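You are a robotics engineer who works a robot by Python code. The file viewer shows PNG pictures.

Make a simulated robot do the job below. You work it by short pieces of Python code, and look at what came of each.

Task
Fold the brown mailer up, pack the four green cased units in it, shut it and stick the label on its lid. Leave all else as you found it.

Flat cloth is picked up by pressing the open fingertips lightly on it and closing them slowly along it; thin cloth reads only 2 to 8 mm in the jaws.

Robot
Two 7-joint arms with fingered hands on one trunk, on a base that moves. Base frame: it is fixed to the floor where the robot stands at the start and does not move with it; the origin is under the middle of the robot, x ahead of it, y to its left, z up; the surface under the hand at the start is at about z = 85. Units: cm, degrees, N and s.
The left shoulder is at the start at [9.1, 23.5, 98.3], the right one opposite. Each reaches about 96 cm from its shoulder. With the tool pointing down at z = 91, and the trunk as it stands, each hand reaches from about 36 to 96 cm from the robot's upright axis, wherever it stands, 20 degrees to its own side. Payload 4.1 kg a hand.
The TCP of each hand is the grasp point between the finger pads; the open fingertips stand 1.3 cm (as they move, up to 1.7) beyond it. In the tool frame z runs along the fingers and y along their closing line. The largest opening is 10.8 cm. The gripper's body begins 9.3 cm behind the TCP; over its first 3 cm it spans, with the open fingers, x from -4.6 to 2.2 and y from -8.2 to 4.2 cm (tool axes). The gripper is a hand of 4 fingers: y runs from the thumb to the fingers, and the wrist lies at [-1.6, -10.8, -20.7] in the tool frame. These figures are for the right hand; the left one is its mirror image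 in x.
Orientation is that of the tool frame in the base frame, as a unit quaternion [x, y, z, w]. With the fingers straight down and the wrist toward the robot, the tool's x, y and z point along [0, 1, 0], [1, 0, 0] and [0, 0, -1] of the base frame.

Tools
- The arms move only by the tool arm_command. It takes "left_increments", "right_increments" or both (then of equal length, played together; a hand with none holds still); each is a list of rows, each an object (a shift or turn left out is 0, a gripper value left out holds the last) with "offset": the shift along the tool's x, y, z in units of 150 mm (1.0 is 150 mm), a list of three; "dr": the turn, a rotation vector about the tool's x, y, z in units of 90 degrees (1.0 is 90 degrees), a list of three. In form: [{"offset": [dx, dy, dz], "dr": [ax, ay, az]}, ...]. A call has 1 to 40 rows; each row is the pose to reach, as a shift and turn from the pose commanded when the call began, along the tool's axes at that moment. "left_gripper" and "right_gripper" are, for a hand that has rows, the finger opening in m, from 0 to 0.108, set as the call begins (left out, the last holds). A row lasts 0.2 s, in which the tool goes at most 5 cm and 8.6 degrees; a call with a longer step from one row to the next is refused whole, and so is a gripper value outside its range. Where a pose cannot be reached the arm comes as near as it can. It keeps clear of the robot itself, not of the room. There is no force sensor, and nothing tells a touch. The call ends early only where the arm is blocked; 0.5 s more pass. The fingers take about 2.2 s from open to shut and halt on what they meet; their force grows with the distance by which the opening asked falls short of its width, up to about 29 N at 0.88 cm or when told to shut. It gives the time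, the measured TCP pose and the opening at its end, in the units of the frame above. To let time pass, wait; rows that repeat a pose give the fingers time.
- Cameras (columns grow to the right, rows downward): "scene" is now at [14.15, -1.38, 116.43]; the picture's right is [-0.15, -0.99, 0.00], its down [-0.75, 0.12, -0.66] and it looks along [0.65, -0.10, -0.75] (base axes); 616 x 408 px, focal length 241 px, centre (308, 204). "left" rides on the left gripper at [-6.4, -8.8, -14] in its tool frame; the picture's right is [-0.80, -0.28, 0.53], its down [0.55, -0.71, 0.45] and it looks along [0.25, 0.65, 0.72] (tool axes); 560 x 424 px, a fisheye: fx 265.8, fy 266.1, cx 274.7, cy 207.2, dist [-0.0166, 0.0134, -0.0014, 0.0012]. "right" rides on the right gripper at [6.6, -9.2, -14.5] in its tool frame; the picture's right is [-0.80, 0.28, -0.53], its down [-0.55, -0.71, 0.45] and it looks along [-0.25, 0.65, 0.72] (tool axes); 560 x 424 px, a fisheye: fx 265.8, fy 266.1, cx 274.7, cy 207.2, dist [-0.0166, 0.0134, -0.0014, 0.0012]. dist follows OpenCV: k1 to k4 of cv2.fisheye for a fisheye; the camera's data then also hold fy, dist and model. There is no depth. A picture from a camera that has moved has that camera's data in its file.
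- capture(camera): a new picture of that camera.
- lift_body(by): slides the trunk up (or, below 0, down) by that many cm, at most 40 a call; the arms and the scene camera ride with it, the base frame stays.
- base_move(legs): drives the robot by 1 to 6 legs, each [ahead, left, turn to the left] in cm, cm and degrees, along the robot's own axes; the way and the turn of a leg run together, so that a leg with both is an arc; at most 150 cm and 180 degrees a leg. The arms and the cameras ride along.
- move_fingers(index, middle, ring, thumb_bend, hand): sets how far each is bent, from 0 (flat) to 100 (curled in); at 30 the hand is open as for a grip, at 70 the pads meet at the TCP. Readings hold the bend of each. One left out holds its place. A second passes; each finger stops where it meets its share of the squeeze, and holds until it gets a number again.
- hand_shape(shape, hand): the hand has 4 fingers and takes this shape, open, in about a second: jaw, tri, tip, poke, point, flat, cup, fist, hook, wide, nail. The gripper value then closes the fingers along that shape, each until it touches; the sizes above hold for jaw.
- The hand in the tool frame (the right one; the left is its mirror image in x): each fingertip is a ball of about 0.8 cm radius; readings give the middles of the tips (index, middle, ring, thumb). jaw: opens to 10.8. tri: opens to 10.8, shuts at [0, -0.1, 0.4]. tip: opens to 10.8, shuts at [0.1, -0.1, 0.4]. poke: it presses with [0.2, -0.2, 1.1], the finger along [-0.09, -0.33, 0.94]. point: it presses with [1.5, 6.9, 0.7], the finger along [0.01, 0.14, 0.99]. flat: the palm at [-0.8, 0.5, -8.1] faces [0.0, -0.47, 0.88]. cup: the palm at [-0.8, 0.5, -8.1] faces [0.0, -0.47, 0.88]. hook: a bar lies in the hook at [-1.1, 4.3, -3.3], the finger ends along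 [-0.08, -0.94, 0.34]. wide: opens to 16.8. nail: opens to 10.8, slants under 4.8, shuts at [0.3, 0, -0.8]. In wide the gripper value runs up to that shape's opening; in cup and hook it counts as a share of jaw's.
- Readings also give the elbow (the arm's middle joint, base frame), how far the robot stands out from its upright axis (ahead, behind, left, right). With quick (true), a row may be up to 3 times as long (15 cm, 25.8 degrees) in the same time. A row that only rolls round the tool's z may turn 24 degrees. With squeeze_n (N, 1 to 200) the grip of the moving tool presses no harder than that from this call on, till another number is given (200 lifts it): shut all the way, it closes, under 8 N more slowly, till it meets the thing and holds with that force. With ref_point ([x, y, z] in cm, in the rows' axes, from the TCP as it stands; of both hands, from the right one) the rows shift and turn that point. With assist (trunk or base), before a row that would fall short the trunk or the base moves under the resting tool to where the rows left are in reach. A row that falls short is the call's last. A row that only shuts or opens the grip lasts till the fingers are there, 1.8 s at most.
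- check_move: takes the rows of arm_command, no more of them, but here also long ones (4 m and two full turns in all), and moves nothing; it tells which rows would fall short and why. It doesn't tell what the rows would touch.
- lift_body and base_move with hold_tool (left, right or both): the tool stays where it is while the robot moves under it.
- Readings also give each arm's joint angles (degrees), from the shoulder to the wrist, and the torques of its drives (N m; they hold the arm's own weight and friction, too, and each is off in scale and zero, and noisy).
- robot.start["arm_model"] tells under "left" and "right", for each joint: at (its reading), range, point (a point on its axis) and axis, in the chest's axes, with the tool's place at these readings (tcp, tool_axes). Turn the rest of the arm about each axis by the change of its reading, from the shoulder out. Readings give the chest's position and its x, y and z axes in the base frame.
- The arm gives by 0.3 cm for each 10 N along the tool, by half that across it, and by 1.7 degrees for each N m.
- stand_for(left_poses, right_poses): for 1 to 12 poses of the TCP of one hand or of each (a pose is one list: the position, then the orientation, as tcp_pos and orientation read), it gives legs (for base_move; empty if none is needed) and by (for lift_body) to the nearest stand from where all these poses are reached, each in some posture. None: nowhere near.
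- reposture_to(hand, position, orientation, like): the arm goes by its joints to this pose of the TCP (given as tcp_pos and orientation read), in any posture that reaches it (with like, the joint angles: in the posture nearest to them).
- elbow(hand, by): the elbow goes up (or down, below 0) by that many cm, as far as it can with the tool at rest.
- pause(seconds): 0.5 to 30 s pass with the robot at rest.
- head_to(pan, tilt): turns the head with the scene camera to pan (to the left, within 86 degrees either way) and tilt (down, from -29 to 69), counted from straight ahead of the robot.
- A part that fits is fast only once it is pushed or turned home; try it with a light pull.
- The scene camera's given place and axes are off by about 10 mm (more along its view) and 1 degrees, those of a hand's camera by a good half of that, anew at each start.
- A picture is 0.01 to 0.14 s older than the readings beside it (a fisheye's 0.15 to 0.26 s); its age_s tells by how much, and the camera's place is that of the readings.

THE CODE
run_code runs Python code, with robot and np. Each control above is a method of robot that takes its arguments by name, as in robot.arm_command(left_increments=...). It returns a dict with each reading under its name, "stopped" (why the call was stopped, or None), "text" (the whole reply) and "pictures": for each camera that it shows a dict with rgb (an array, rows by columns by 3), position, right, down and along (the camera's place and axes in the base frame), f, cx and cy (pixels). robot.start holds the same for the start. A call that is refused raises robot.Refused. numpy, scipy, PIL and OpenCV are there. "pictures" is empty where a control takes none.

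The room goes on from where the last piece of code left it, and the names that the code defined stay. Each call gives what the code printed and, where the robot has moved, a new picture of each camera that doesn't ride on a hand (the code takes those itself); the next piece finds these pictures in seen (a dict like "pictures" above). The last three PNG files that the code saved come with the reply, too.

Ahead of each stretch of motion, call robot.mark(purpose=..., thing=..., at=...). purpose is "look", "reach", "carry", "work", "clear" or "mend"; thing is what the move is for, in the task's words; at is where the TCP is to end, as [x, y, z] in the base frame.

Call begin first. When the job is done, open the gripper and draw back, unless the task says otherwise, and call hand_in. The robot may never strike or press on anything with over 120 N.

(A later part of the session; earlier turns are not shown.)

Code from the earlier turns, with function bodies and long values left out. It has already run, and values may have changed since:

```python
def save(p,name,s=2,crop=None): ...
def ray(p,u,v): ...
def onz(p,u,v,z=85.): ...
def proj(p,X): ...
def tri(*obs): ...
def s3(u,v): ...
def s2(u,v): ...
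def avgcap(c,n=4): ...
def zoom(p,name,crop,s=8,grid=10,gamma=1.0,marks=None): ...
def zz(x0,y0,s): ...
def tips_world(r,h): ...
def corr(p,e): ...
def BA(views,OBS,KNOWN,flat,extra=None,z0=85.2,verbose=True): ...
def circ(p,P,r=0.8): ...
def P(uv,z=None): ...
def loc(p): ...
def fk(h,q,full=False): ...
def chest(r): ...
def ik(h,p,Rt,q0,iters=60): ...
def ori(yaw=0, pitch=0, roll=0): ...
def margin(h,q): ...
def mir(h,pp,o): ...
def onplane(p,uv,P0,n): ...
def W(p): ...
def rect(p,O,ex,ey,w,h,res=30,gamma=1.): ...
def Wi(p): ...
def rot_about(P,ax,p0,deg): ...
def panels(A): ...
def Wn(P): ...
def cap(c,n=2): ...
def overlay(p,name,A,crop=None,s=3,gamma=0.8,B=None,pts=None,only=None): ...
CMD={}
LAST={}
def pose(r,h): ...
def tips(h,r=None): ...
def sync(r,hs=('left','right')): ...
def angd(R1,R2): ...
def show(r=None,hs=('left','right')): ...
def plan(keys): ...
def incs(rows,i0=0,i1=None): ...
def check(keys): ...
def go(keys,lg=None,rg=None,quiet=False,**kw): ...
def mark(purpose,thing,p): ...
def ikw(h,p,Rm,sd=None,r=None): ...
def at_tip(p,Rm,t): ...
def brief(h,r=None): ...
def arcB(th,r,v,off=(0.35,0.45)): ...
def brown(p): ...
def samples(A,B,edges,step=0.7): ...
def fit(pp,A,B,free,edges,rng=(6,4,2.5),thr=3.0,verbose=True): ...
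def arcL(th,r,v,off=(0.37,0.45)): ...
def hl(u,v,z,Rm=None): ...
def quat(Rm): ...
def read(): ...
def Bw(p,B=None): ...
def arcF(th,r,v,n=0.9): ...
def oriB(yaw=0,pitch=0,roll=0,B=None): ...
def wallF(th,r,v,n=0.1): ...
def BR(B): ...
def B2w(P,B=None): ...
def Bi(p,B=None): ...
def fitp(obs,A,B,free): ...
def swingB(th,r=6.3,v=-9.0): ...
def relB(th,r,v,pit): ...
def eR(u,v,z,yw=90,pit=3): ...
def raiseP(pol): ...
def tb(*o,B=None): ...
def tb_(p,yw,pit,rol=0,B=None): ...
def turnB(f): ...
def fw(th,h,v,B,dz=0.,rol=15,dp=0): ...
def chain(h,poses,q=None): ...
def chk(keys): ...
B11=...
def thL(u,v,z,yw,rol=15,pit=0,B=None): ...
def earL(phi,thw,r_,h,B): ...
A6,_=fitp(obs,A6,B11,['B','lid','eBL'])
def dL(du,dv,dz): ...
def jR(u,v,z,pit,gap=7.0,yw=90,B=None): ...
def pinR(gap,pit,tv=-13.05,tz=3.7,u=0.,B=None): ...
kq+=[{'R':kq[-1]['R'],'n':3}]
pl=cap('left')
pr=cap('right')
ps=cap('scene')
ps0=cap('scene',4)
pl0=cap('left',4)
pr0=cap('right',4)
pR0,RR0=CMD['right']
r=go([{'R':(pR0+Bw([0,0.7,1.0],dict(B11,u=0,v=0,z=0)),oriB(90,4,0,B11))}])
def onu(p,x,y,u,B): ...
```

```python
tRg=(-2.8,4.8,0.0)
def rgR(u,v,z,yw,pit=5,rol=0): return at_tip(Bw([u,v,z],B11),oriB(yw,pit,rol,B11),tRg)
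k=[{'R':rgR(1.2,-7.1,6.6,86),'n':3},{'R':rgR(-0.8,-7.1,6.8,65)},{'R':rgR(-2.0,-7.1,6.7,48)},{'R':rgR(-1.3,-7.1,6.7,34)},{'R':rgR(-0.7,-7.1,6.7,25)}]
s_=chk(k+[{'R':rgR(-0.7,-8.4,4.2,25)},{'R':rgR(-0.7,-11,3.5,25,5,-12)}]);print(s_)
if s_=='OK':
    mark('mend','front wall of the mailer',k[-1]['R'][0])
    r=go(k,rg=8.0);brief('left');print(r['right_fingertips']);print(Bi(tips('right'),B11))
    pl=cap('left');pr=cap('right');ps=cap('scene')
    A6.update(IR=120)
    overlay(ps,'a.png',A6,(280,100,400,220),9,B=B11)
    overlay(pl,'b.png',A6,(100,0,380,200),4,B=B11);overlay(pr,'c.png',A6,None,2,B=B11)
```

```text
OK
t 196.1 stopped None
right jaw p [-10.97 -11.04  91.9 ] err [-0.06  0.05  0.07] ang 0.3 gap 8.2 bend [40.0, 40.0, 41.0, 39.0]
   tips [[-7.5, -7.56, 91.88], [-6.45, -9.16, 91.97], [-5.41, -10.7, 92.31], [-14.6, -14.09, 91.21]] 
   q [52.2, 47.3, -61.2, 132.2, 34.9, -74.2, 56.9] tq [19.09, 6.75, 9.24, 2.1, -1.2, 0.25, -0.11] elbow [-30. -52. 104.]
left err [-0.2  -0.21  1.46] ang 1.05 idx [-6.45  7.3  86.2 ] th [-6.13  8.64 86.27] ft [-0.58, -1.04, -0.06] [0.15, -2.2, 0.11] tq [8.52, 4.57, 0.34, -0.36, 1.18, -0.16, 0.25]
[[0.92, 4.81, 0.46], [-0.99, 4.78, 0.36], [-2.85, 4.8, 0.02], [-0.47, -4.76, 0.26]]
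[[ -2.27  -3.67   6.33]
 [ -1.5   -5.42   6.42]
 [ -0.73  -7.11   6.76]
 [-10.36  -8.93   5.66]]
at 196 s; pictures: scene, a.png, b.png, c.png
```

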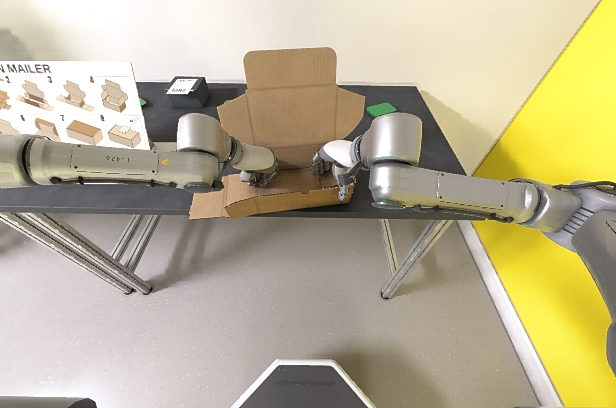

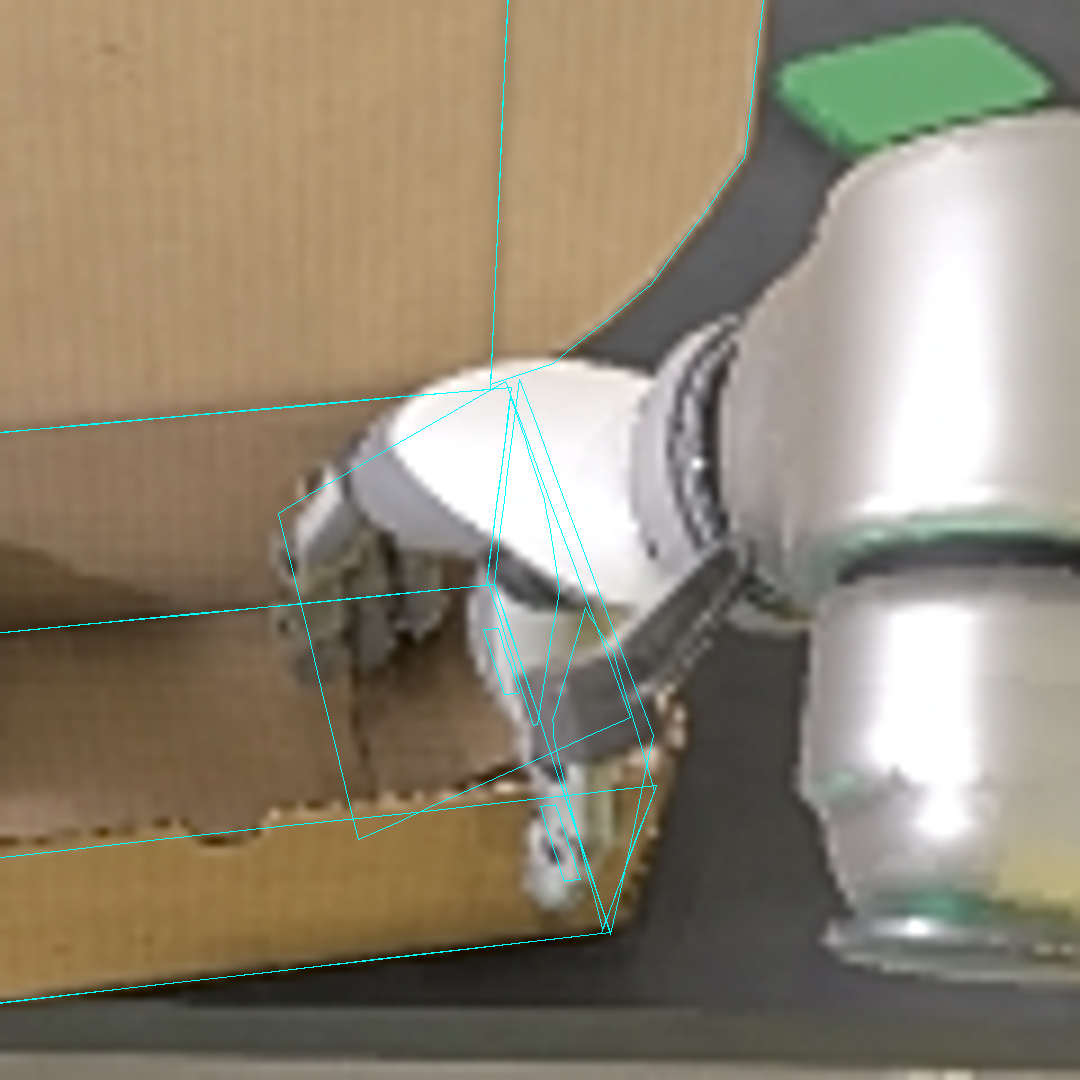

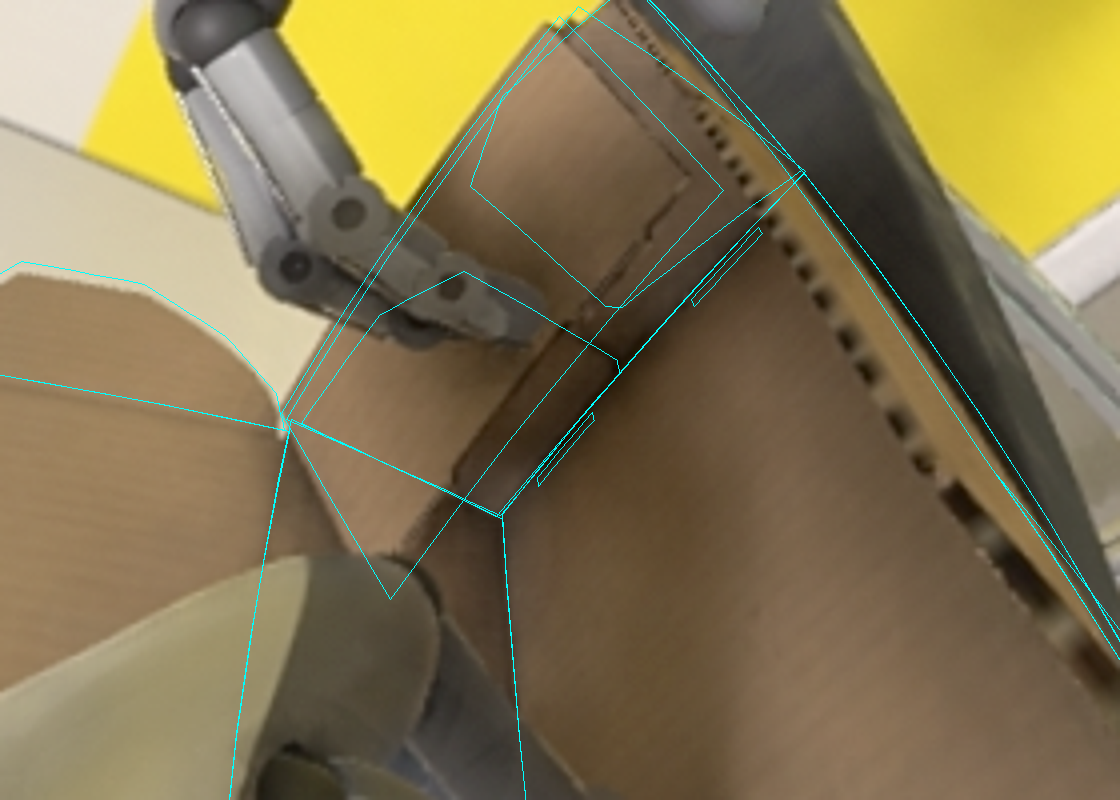

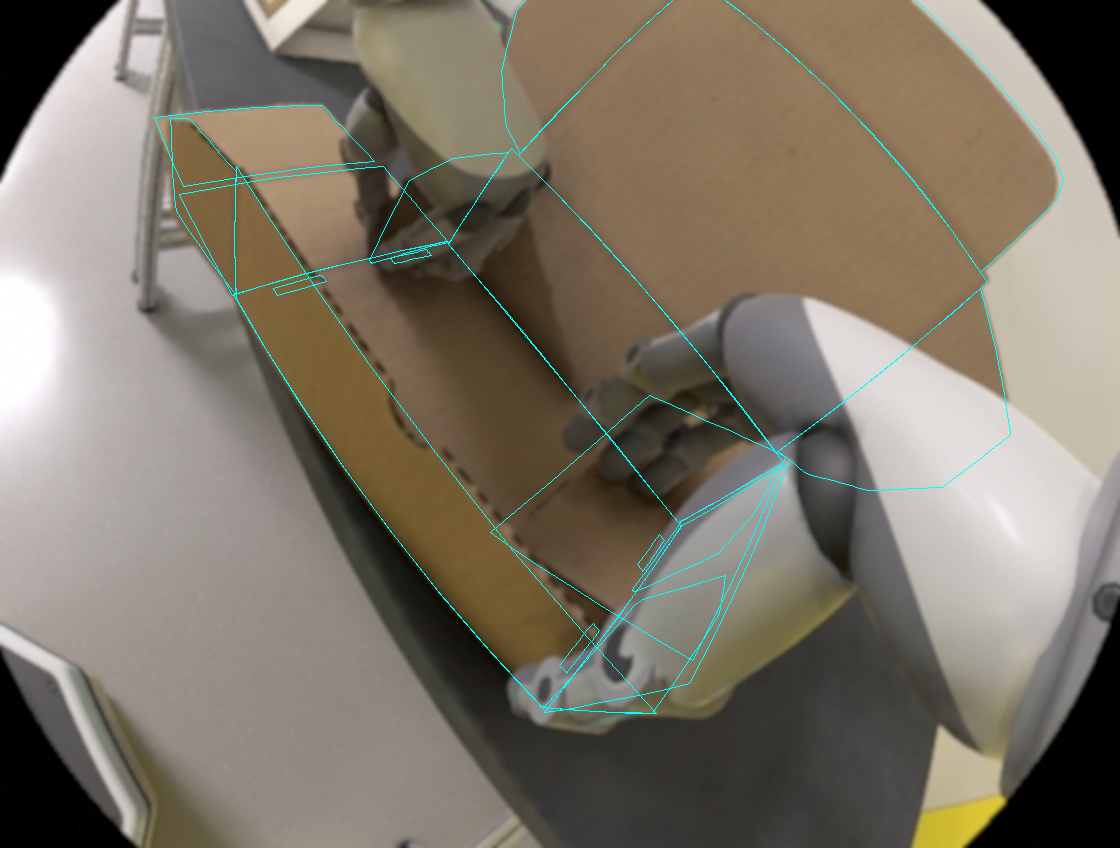

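```python
r=robot.move_fingers(thumb_bend=54,hand='right');LAST['r']=r;show(r,['right']);print(Bi(tips('right'),B11))
pl=cap('left');pr=cap('right');ps=cap('scene')
A6.update(F=90,SR=85,IR=122)
overlay(ps,'a.png',A6,(280,100,400,220),9,B=B11)
overlay(pl,'b.png',A6,(100,0,380,200),4,B=B11);overlay(pr,'c.png',A6,None,2,B=B11)
```

```text
t 197.5 stopped None
right fingers p [-11.03 -11.12  92.19] err [-0.12 -0.03  0.36] ang 0.3 gap 5.92 bend [40.0, 40.0, 41.0, 54.0]
   tips [[-7.57, -7.63, 92.17], [-6.52, -9.23, 92.26], [-5.47, -10.77, 92.6], [-13.02, -12.73, 91.8]] 
   q [52.3, 47.4, -61.2, 132.3, 35.0, -74.2, 56.8] tq [18.77, 5.66, 9.32, 1.63, -1.18, 0.34, -0.09] elbow [-30. -52. 104.]
[[-2.34 -3.73  6.62]
 [-1.57 -5.48  6.71]
 [-0.8  -7.17  7.05]
 [-8.57 -7.85  6.25]]
at 197 s; pictures: scene, a.png, b.png, c.png
```

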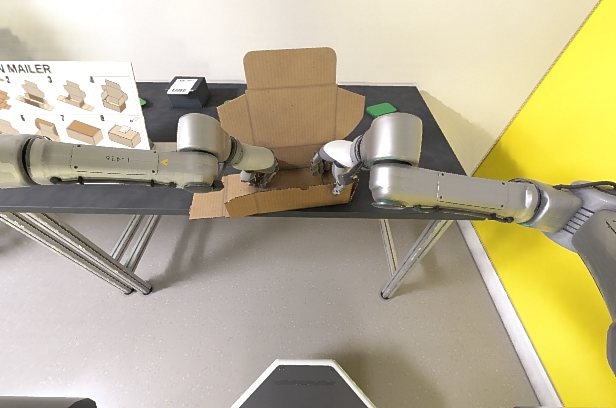

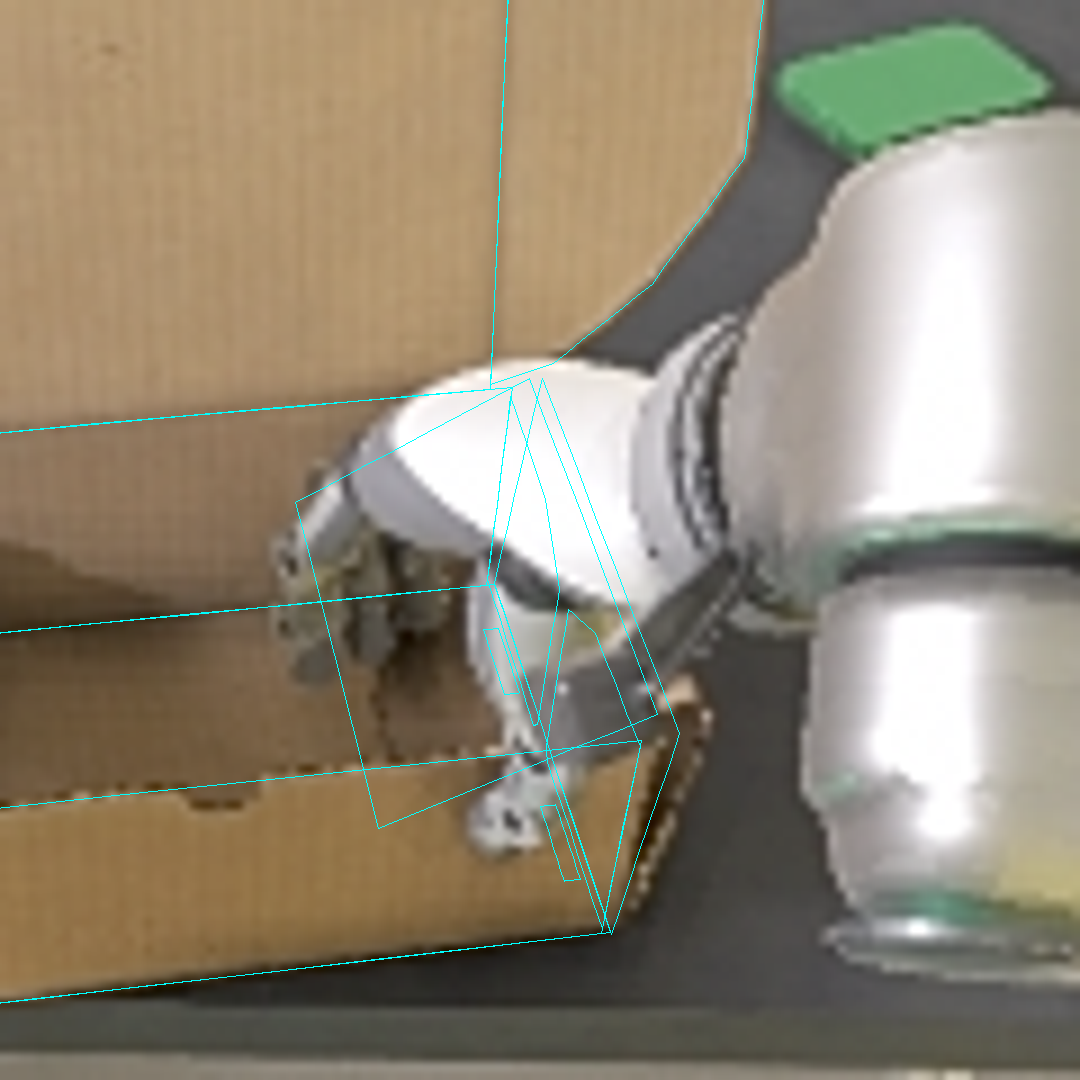

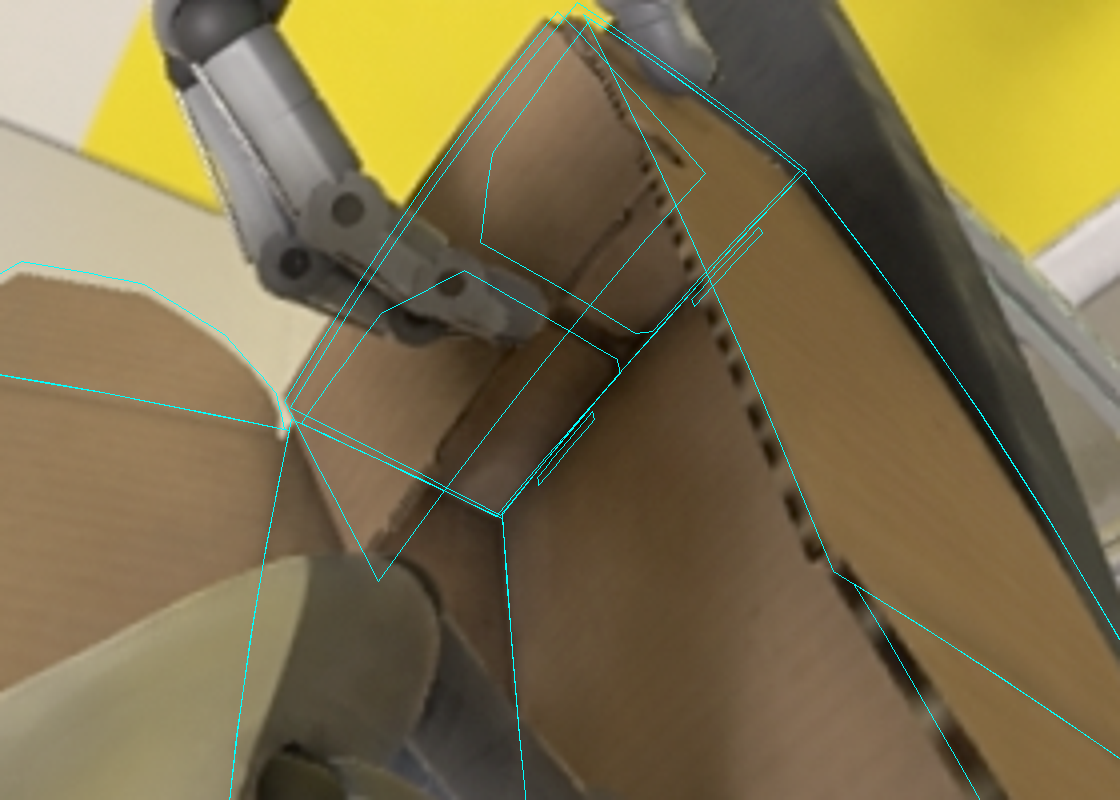

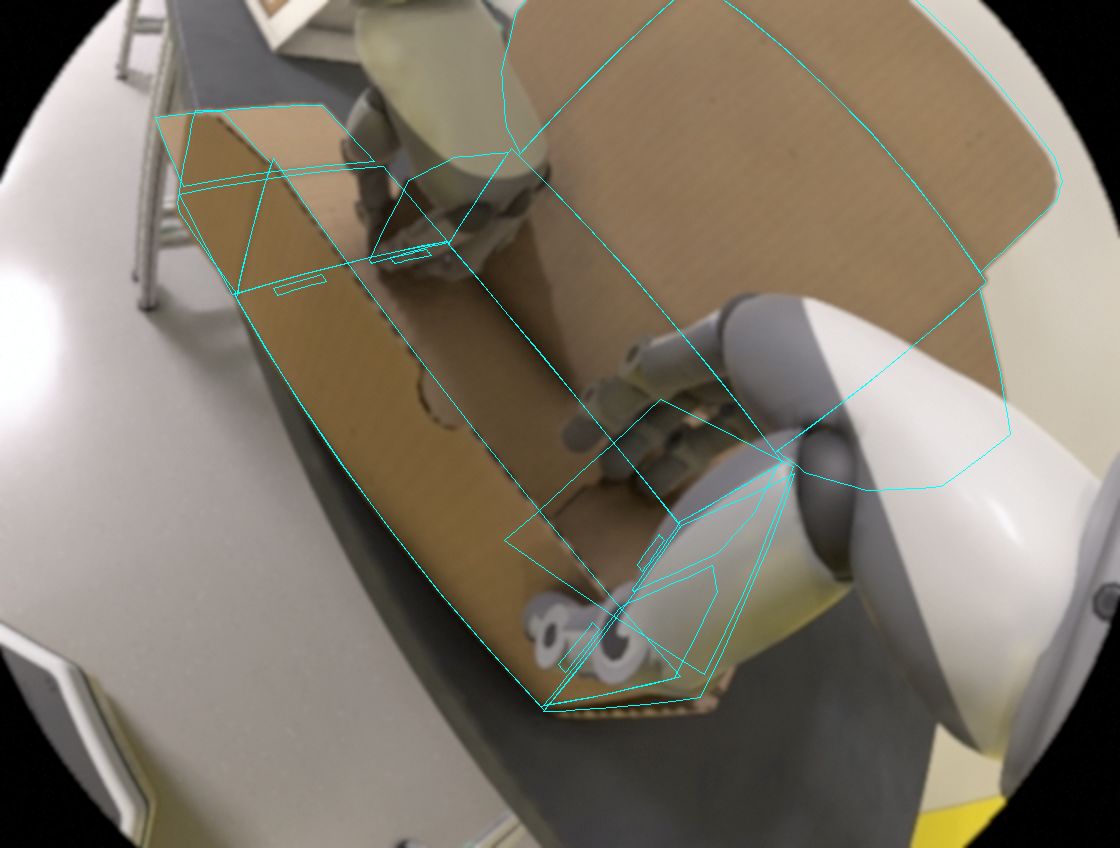

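```python
k=[{'R':rgR(-0.7,-7.2,5.8,25,5,-2)},{'R':rgR(-0.7,-7.6,4.9,25,5,-5)},{'R':rgR(-0.7,-8.2,4.2,25,5,-7)},{'R':rgR(-0.7,-8.9,3.7,25,5,-9)}]
mark('work','right side wall of the mailer',k[-1]['R'][0])
r=go(k);brief('left');print(r['right_fingertips']);print(Bi(tips('right'),B11))
pl=cap('left');pr=cap('right');ps=cap('scene')
A6.update(SR=88,IR=152)
overlay(ps,'a.png',A6,(280,100,400,220),9,B=B11)
overlay(pl,'b.png',A6,(100,0,380,200),4,B=B11);overlay(pr,'c.png',A6,None,2,B=B11)
```

```text
t 198.8 stopped None
right fingers p [-10.8  -12.81  88.61] err [-0.24  0.07  0.21] ang 0.4 gap 5.62 bend [40.0, 40.0, 39.0, 58.0]
   tips [[-7.27, -9.39, 88.44], [-6.27, -10.97, 88.83], [-5.25, -12.18, 89.44], [-12.61, -14.2, 88.2]] 
   q [50.4, 46.2, -66.7, 131.2, 24.5, -77.8, 55.2] tq [18.46, 6.79, 9.59, 1.78, -1.48, -0.34, -0.06] elbow [-30. -51. 103.]
left err [-0.19 -0.22  1.45] ang 0.95 idx [-6.43  7.29 86.18] th [-6.11  8.64 86.26] ft [-0.58, -1.04, -0.06] [0.15, -2.2, 0.11] tq [8.16, 4.9, 0.87, -0.41, 1.13, -0.5, 0.23]
[[0.92, 4.81, 0.46], [-0.99, 4.78, 0.36], [-2.64, 5.0, 0.01], [-0.1, -2.31, 0.23]]
[[-2.34 -5.51  2.89]
 [-1.62 -7.24  3.28]
 [-0.81 -8.6   3.89]
 [-8.42 -9.37  2.65]]
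at 199 s; pictures: scene, a.png, b.png, c.png
```

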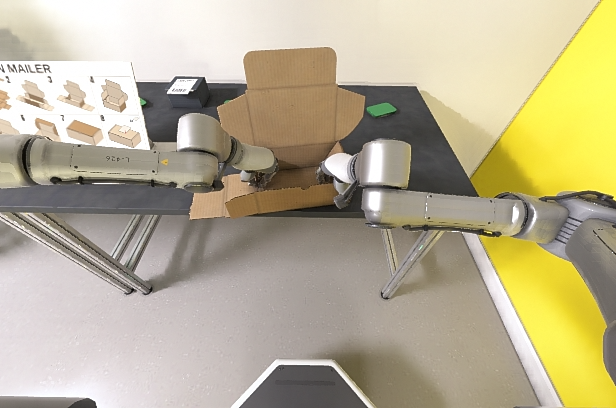

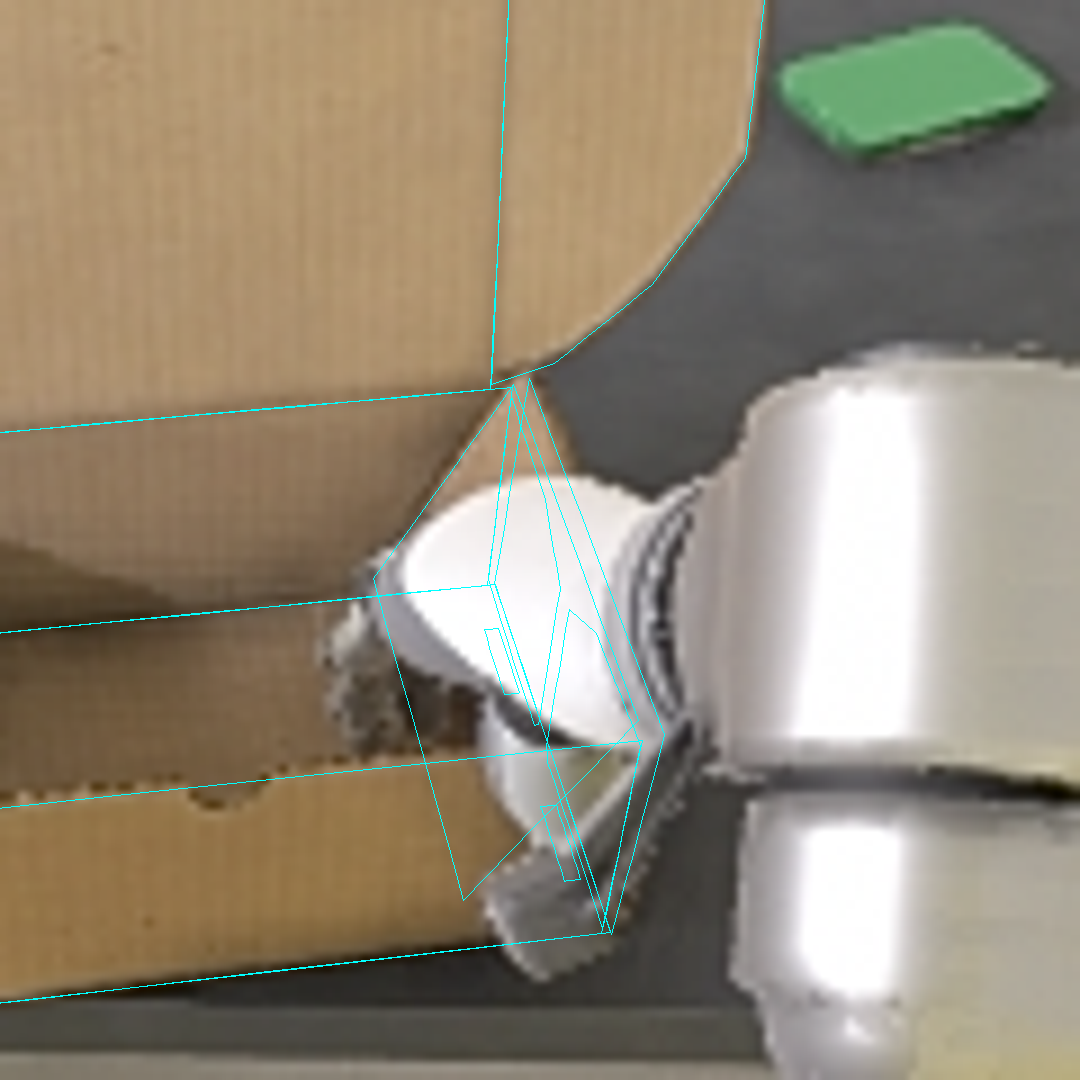

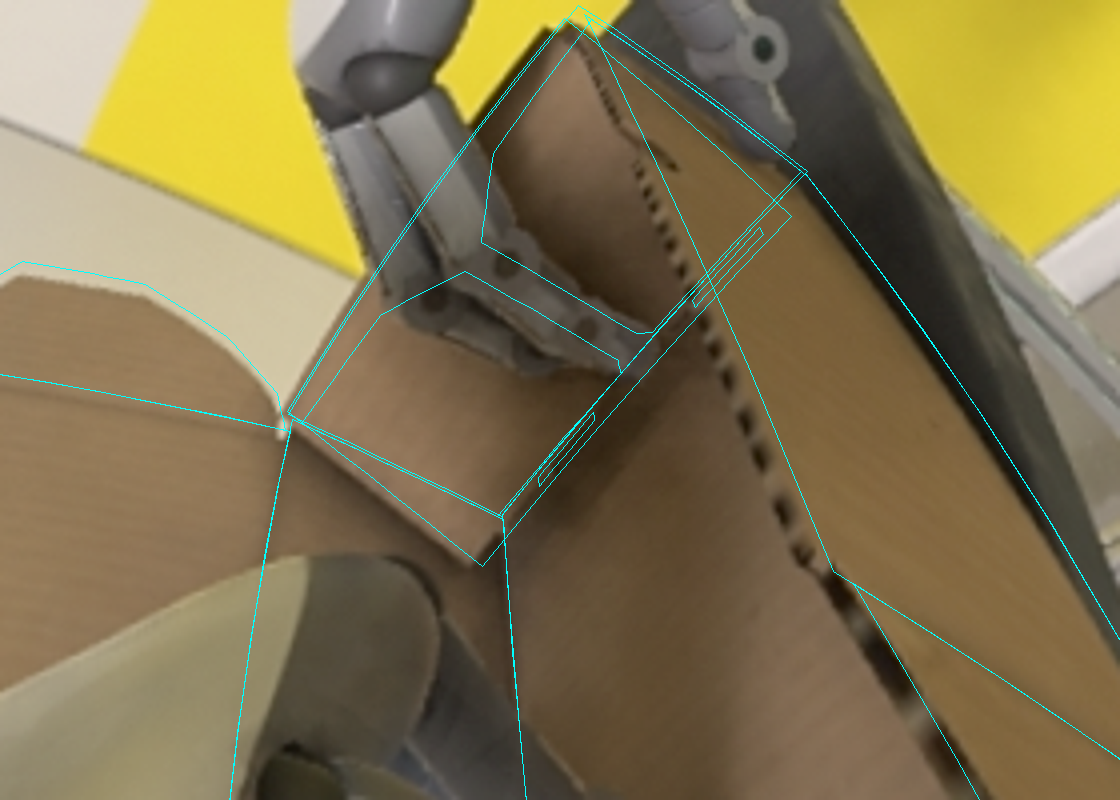

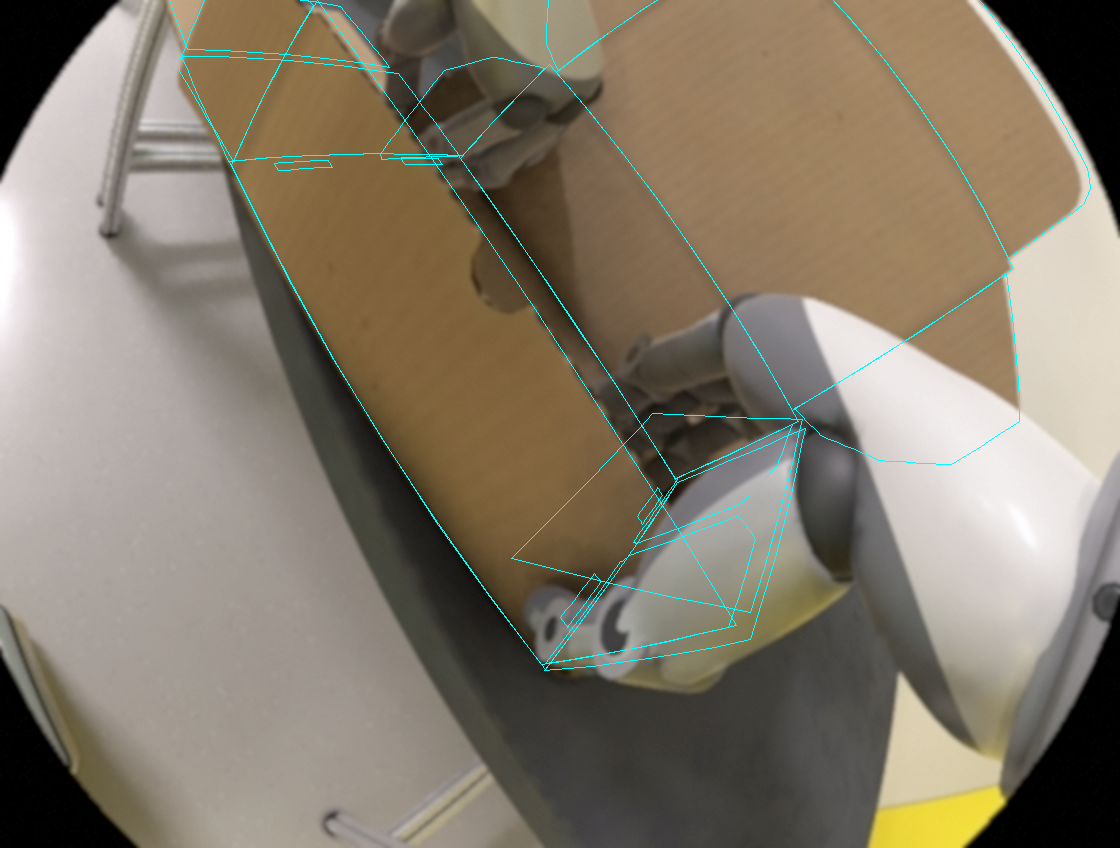

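```python
k=[{'R':rgR(-0.65,-9.6,3.4,23,4,-11)},{'R':rgR(-0.6,-10.3,3.2,21,4,-13)},{'R':rgR(-0.6,-10.9,3.0,20,4,-14)},{'R':rgR(-0.6,-11.4,2.8,20,4,-14)}]
print(chk(k))
r=go(k);brief('left');print(r['right_fingertips']);print(Bi(tips('right'),B11))
pl=cap('left',3);pr=cap('right');ps=cap('scene',3)
A6.update(SR=90,IR=180)
overlay(ps,'a.png',A6,(280,100,400,220),9,B=B11)
zoom(pl,'b.png',(150,0,320,150),7,gamma=0.6);overlay(pr,'c.png',A6,None,2,B=B11)
```

```text
OK
t 200.1 stopped None
right fingers p [-10.02 -14.7   87.46] err [0.01 0.19 0.12] ang 0.3 gap 5.61 bend [40.0, 40.0, 39.0, 58.0]
   tips [[-6.21, -11.61, 87.14], [-5.36, -13.23, 87.69], [-4.46, -14.46, 88.45], [-11.93, -15.97, 87.1]] 
   q [50.4, 45.1, -69.0, 130.2, 20.2, -84.1, 57.0] tq [17.12, 9.03, 9.52, 0.33, -1.76, -1.04, -0.09] elbow [-30. -51. 102.]
left err [-0.19 -0.23  1.46] ang 0.88 idx [-6.43  7.28 86.19] th [-6.11  8.63 86.26] ft [-0.58, -1.04, -0.06] [0.15, -2.2, 0.11] tq [7.83, 4.76, -0.33, -0.79, 1.18, -0.67, 0.14]
[[0.92, 4.81, 0.46], [-0.99, 4.78, 0.36], [-2.64, 5.0, 0.01], [-0.1, -2.31, 0.23]]
[[ -1.67  -7.87   1.59]
 [ -1.1   -9.61   2.14]
 [ -0.42 -10.98   2.9 ]
 [ -8.04 -11.22   1.55]]
at 200 s; pictures: scene, a.png, b.png, c.png
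```

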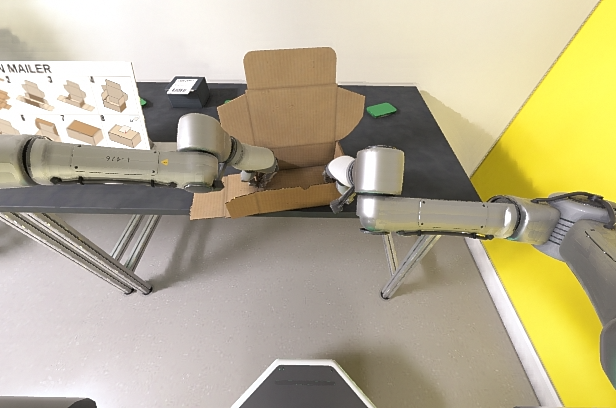

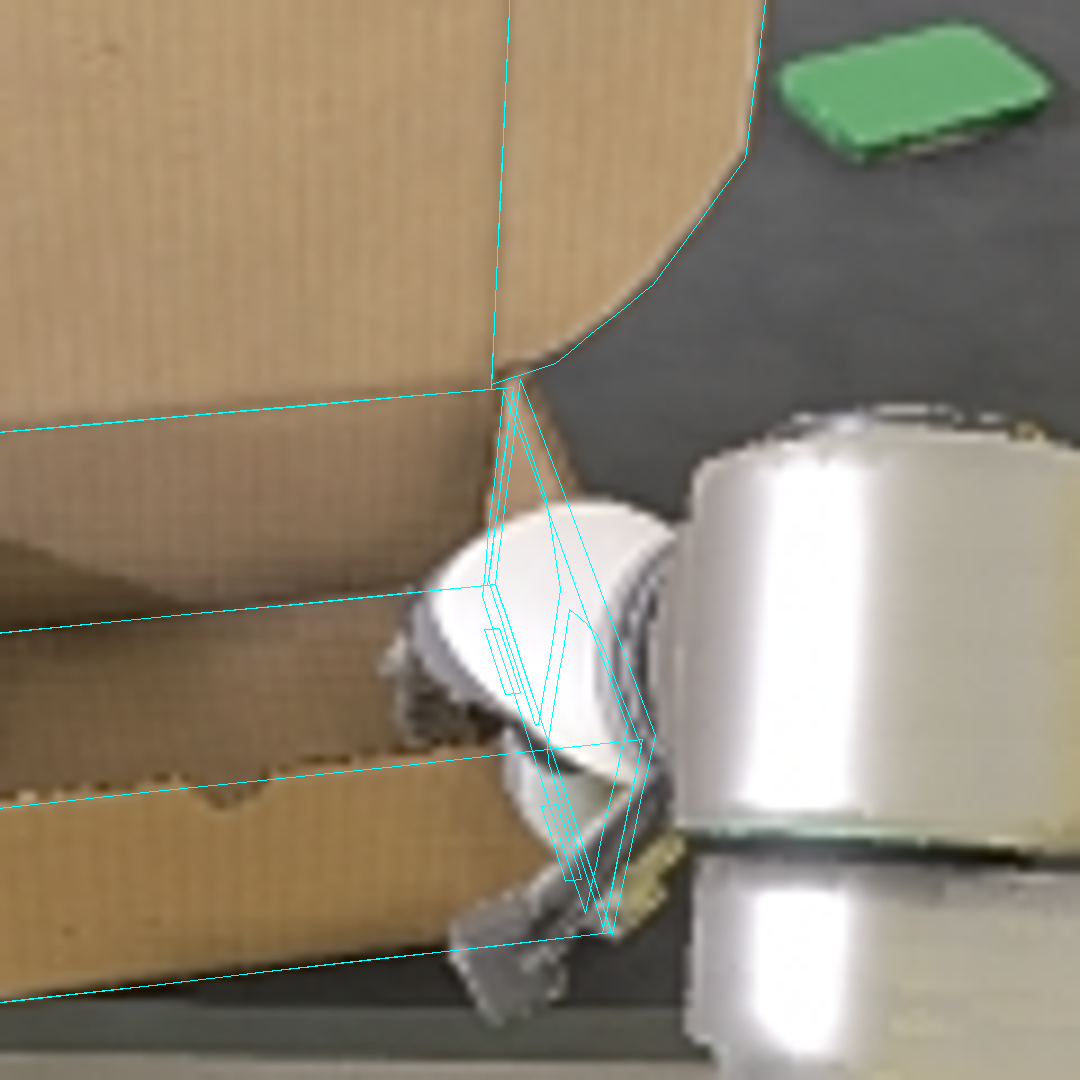

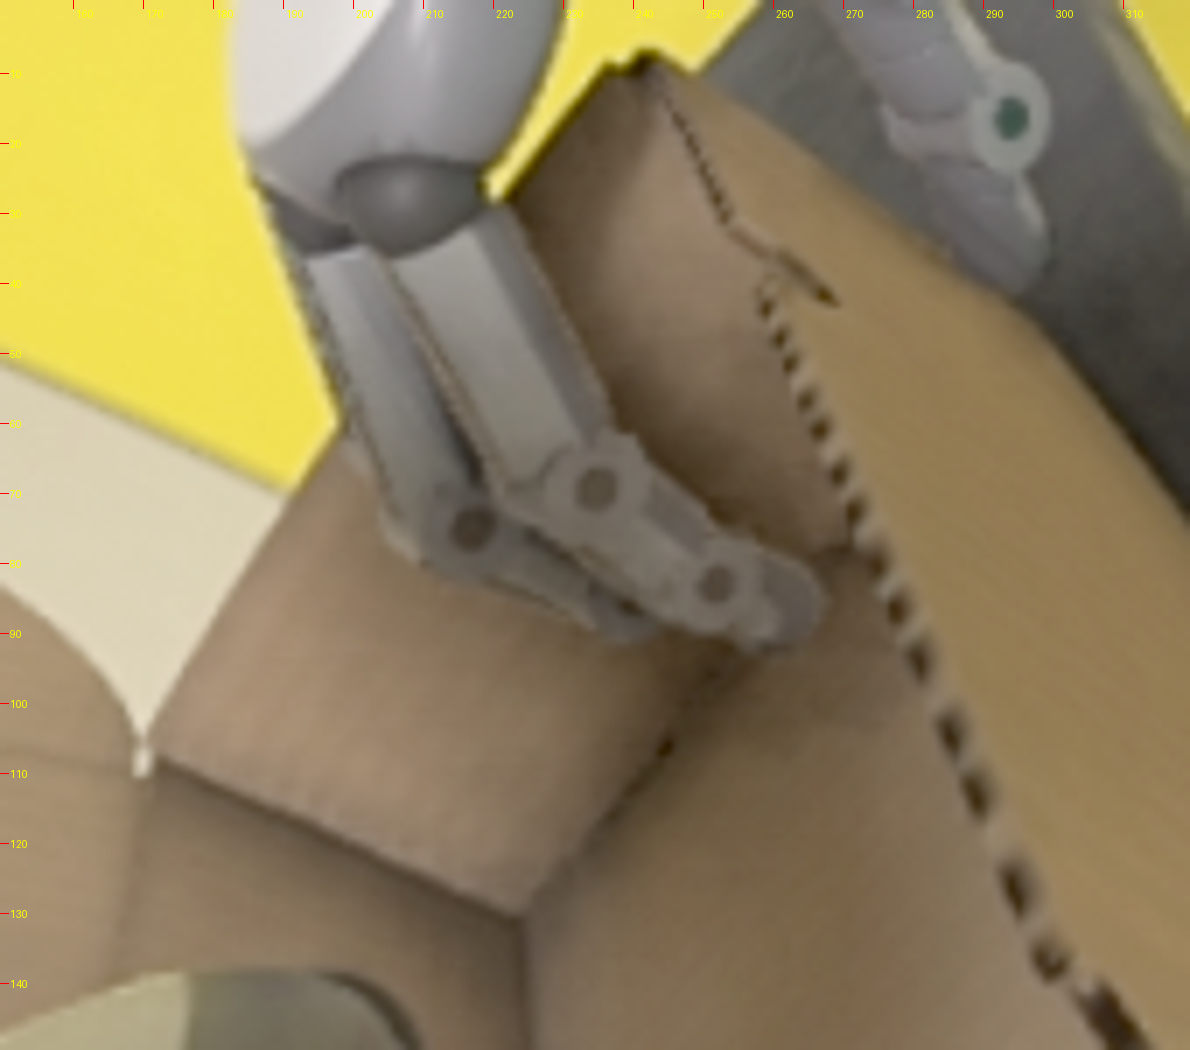

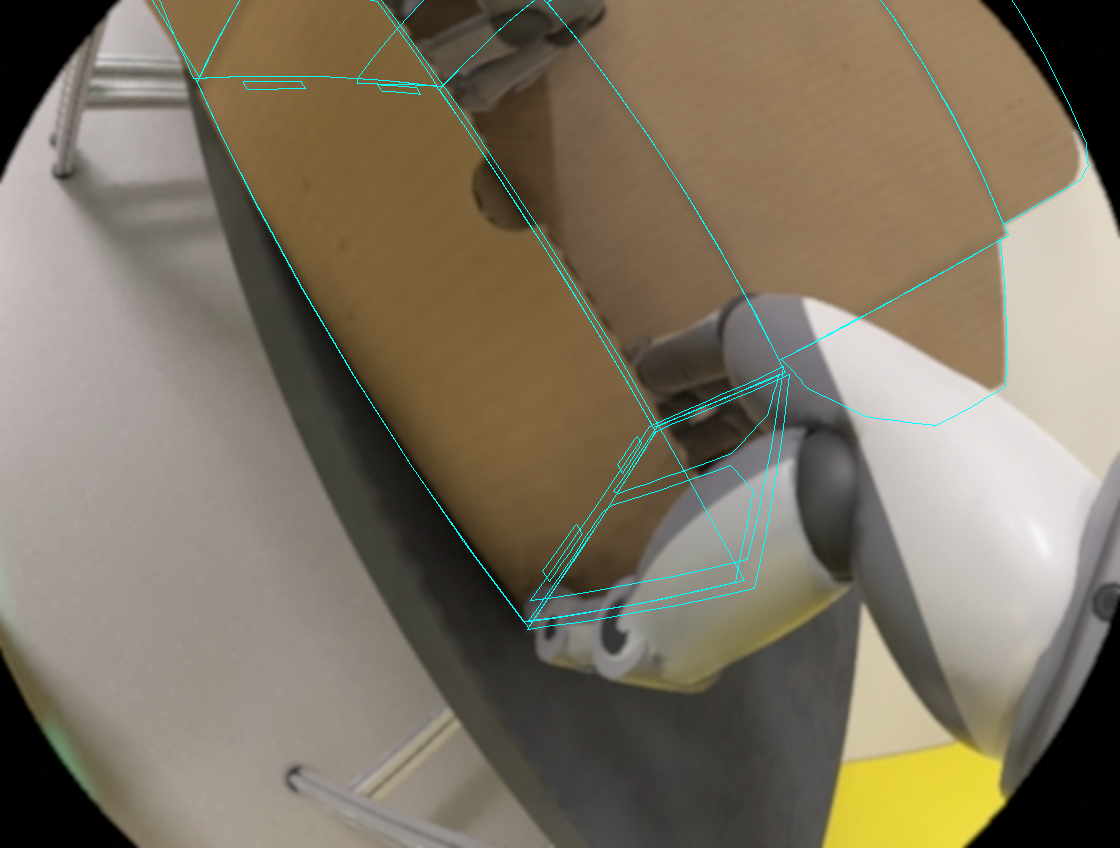

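```python
print(LAST['r']['text']);print(LAST['r'].keys())
zoom(pl,'b.png',(155,60,275,150),10,gamma=0.5)
zoom(ps,'a.png',(322,132,352,172),24,gamma=0.8)
```

```text
time_s: 200.1
left_tcp_pos: [35.05, 3.33, 86.3]
left_orientation: [0.983, 0.097, 0.152, -0.02]
left_finger_gap: 0.19
left_shape: jaw
left_bend: [74.0, 74.0, 72.0, 55.0]
left_fingertips: [[-0.58, -1.04, -0.06], [1.04, -0.7, 0.15], [2.74, -0.01, -0.05], [0.15, -2.2, 0.11]]
left_joint angles: [65.6, 60.5, -83.4, 120.9, 46.3, -40.2, 15.2]
left_joint torques: [7.83, 4.76, -0.33, -0.79, 1.18, -0.67, 0.14]
left_elbow: [15.99, 43.93, 113.96]
right_tcp_pos: [27.67, -17.03, 87.46]
right_orientation: [0.559, 0.819, -0.039, 0.121]
right_finger_gap: 5.61
right_shape: fingers
right_bend: [40.0, 40.0, 39.0, 58.0]
right_fingertips: [[0.92, 4.81, 0.46], [-0.99, 4.78, 0.36], [-2.64, 5.0, 0.01], [-0.1, -2.31, 0.23]]
right_joint angles: [50.4, 45.1, -69.0, 130.2, 20.2, -84.1, 57.0]
right_joint torques: [17.12, 9.03, 9.52, 0.33, -1.76, -1.04, -0.09]
right_elbow: [2.84, -49.83, 101.64]
right joints allow a turn about the tool's z of: [40.0, -250.0]
trunk travel left (down, up): [-68.1, 25.9]
robot x, y, heading: [-27.14, -0.44, -8.1]
stands out: [65.0, 28.9, 57.6, 51.4]
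chest position: [-26.85, -0.41, 117.23]
chest axes: [[0.9901, -0.1406, -0.001], [0.1406, 0.9901, -0.0005], [0.001, 0.0004, 1.0]]
head pan, tilt: [0.1, 50.1]
dict_keys(['stopped', 'text', 'time_s', 'left_tcp_pos', 'left_orientation', 'left_finger_gap', 'left_shape', 'left_bend', 'left_fingertips', 'left_joint angles', 'left_joint torques', 'left_elbow', 'right_tcp_pos', 'right_orientation', 'right_finger_gap', 'right_shape', 'right_bend', 'right_fingertips', 'right_joint angles', 'right_joint torques', 'right_elbow', "right joints allow a turn about the tool's z of", 'trunk travel left (down, up)', 'robot x, y, heading', 'stands out', 'chest position', 'chest axes', 'head pan, tilt', 'pictures'])
at 200 s; pictures: b.png, a.png
```

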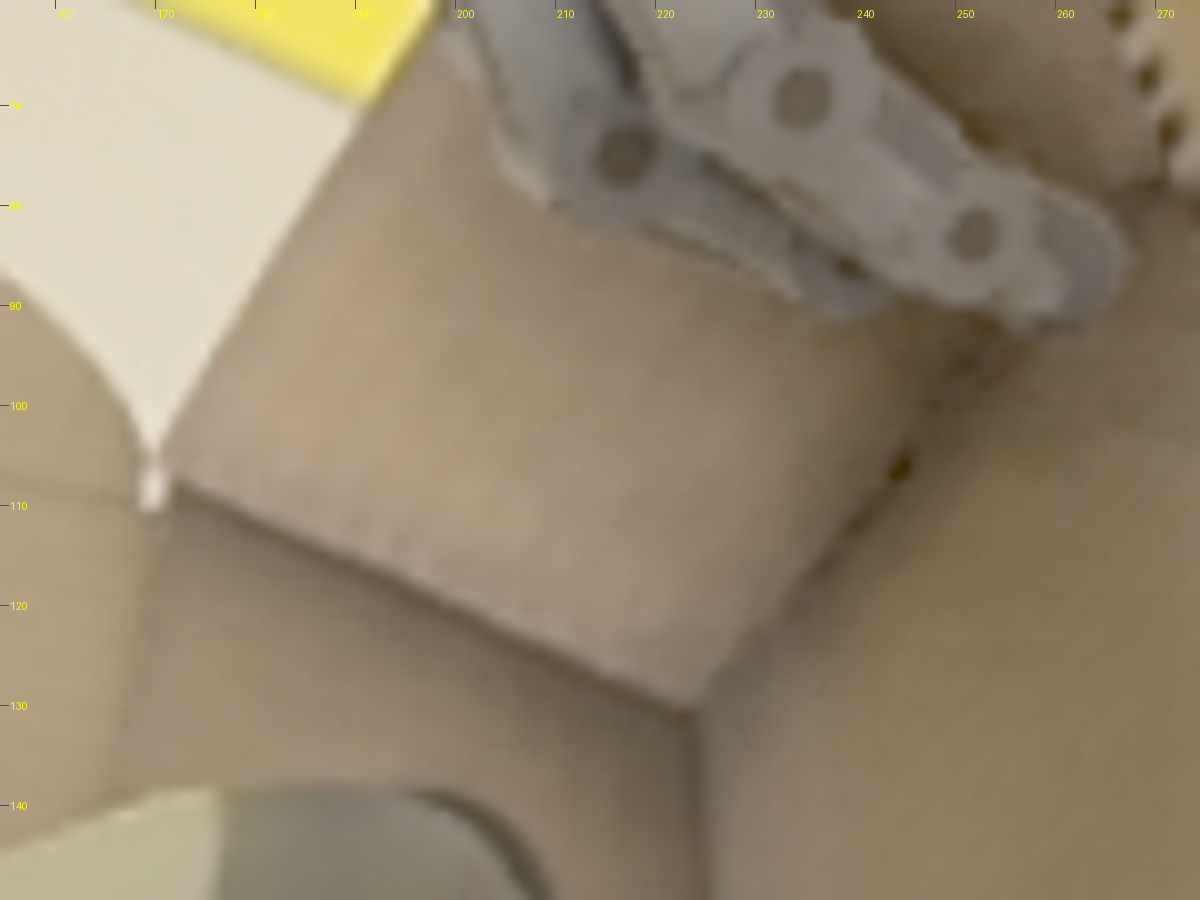

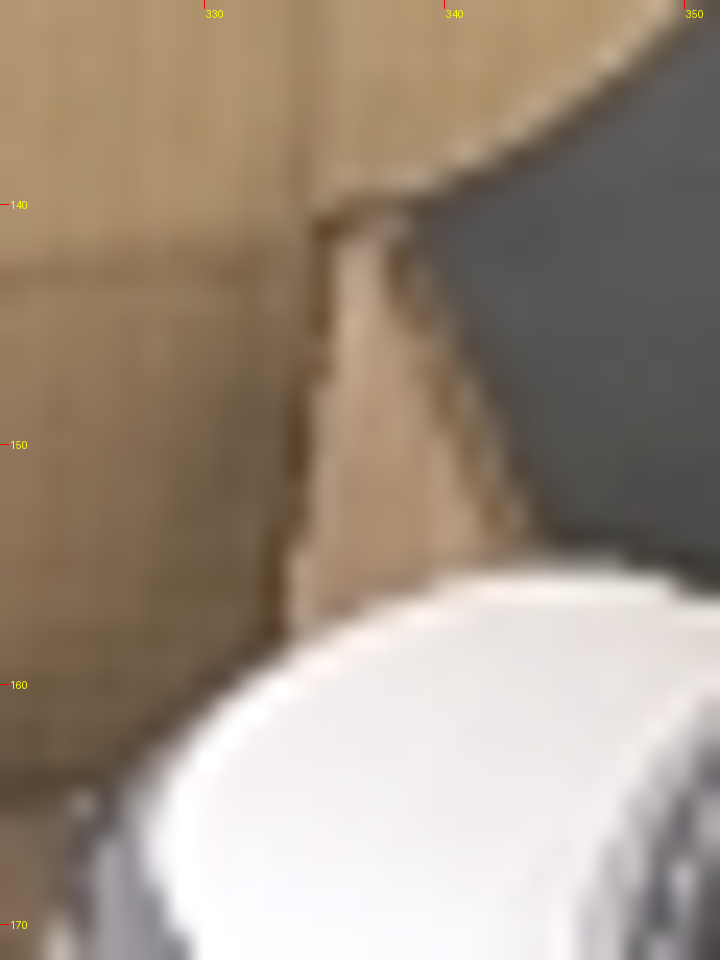

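```python
pT,RT=pose(LAST['r'],'right')
def ontool(p,x,y,xt,pT=pT,RT=RT):
    o,d=ray(p,x,y);o_=RT.T@(Wi(o)-pT);d_=RT.T@(Wi(o+d)-pT)-o_
    return (o_+d_*(xt-o_[0])/d_[0]).round(2)
print('cam in tool',(RT.T@(Wi(pl['position'])-pT)).round(1))
for nm,(x,y,xt) in dict(tip=(261,86,0.92),DIP=(252,83,1.75),PIP=(234.5,69.5,1.85),MCP=(208,28,1.2),palm1=(220,21,1.2),palm2=(227,9,1.2),palm3=(229.5,0,1.2),thIP=(294,16.5,0.7),thtip=(293,35,-0.1)).items():
    print(nm,ontool(pl,x,y,xt))
def onv(p,x,y,v,B):
    o,d=ray(p,x,y);o_=Bi(Wi(o),B);d_=Bi(Wi(o+d),B)-o_
    return (o_+d_*(v-o_[1])/d_[1]).round(2)
for nm,xy in dict(topback=(171.5,107),botback=(223,130.5),corner=(224,131),topfront=(236.5,9),mid=(191,69.5),lidcr=(170,110.5),slot=(244.5,106.5)).items(): print(nm,onv(pl,*xy,-11.75,B11))
zoom(pl,'b.png',(170,0,320,110),8,gamma=0.7,marks=proj(pl,Wn(tips('right'))))
```

```text
cam in tool [ 24.6   6.  -17.7]
tip [0.92 4.58 0.24]
DIP [ 1.75  4.94 -1.56]
PIP [ 1.85  4.86 -4.28]
MCP [ 1.2   3.04 -8.85]
palm1 [ 1.2   1.88 -8.33]
palm2 [ 1.2   0.6  -8.54]
palm3 [ 1.2  -0.2  -8.92]
thIP [ 0.7  -3.78 -1.96]
thtip [-0.1  -2.48  0.09]
topback [  7.79 -11.75   8.18]
botback [  7.85 -11.75   0.15]
corner [  7.86 -11.75  -0.02]
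topfront [ -6.91 -11.75   8.46]
mid [  1.92 -11.75   8.59]
lidcr [  8.37 -11.75   8.12]
slot [  3.05 -11.75  -0.08]
at 200 s; pictures: b.png
```

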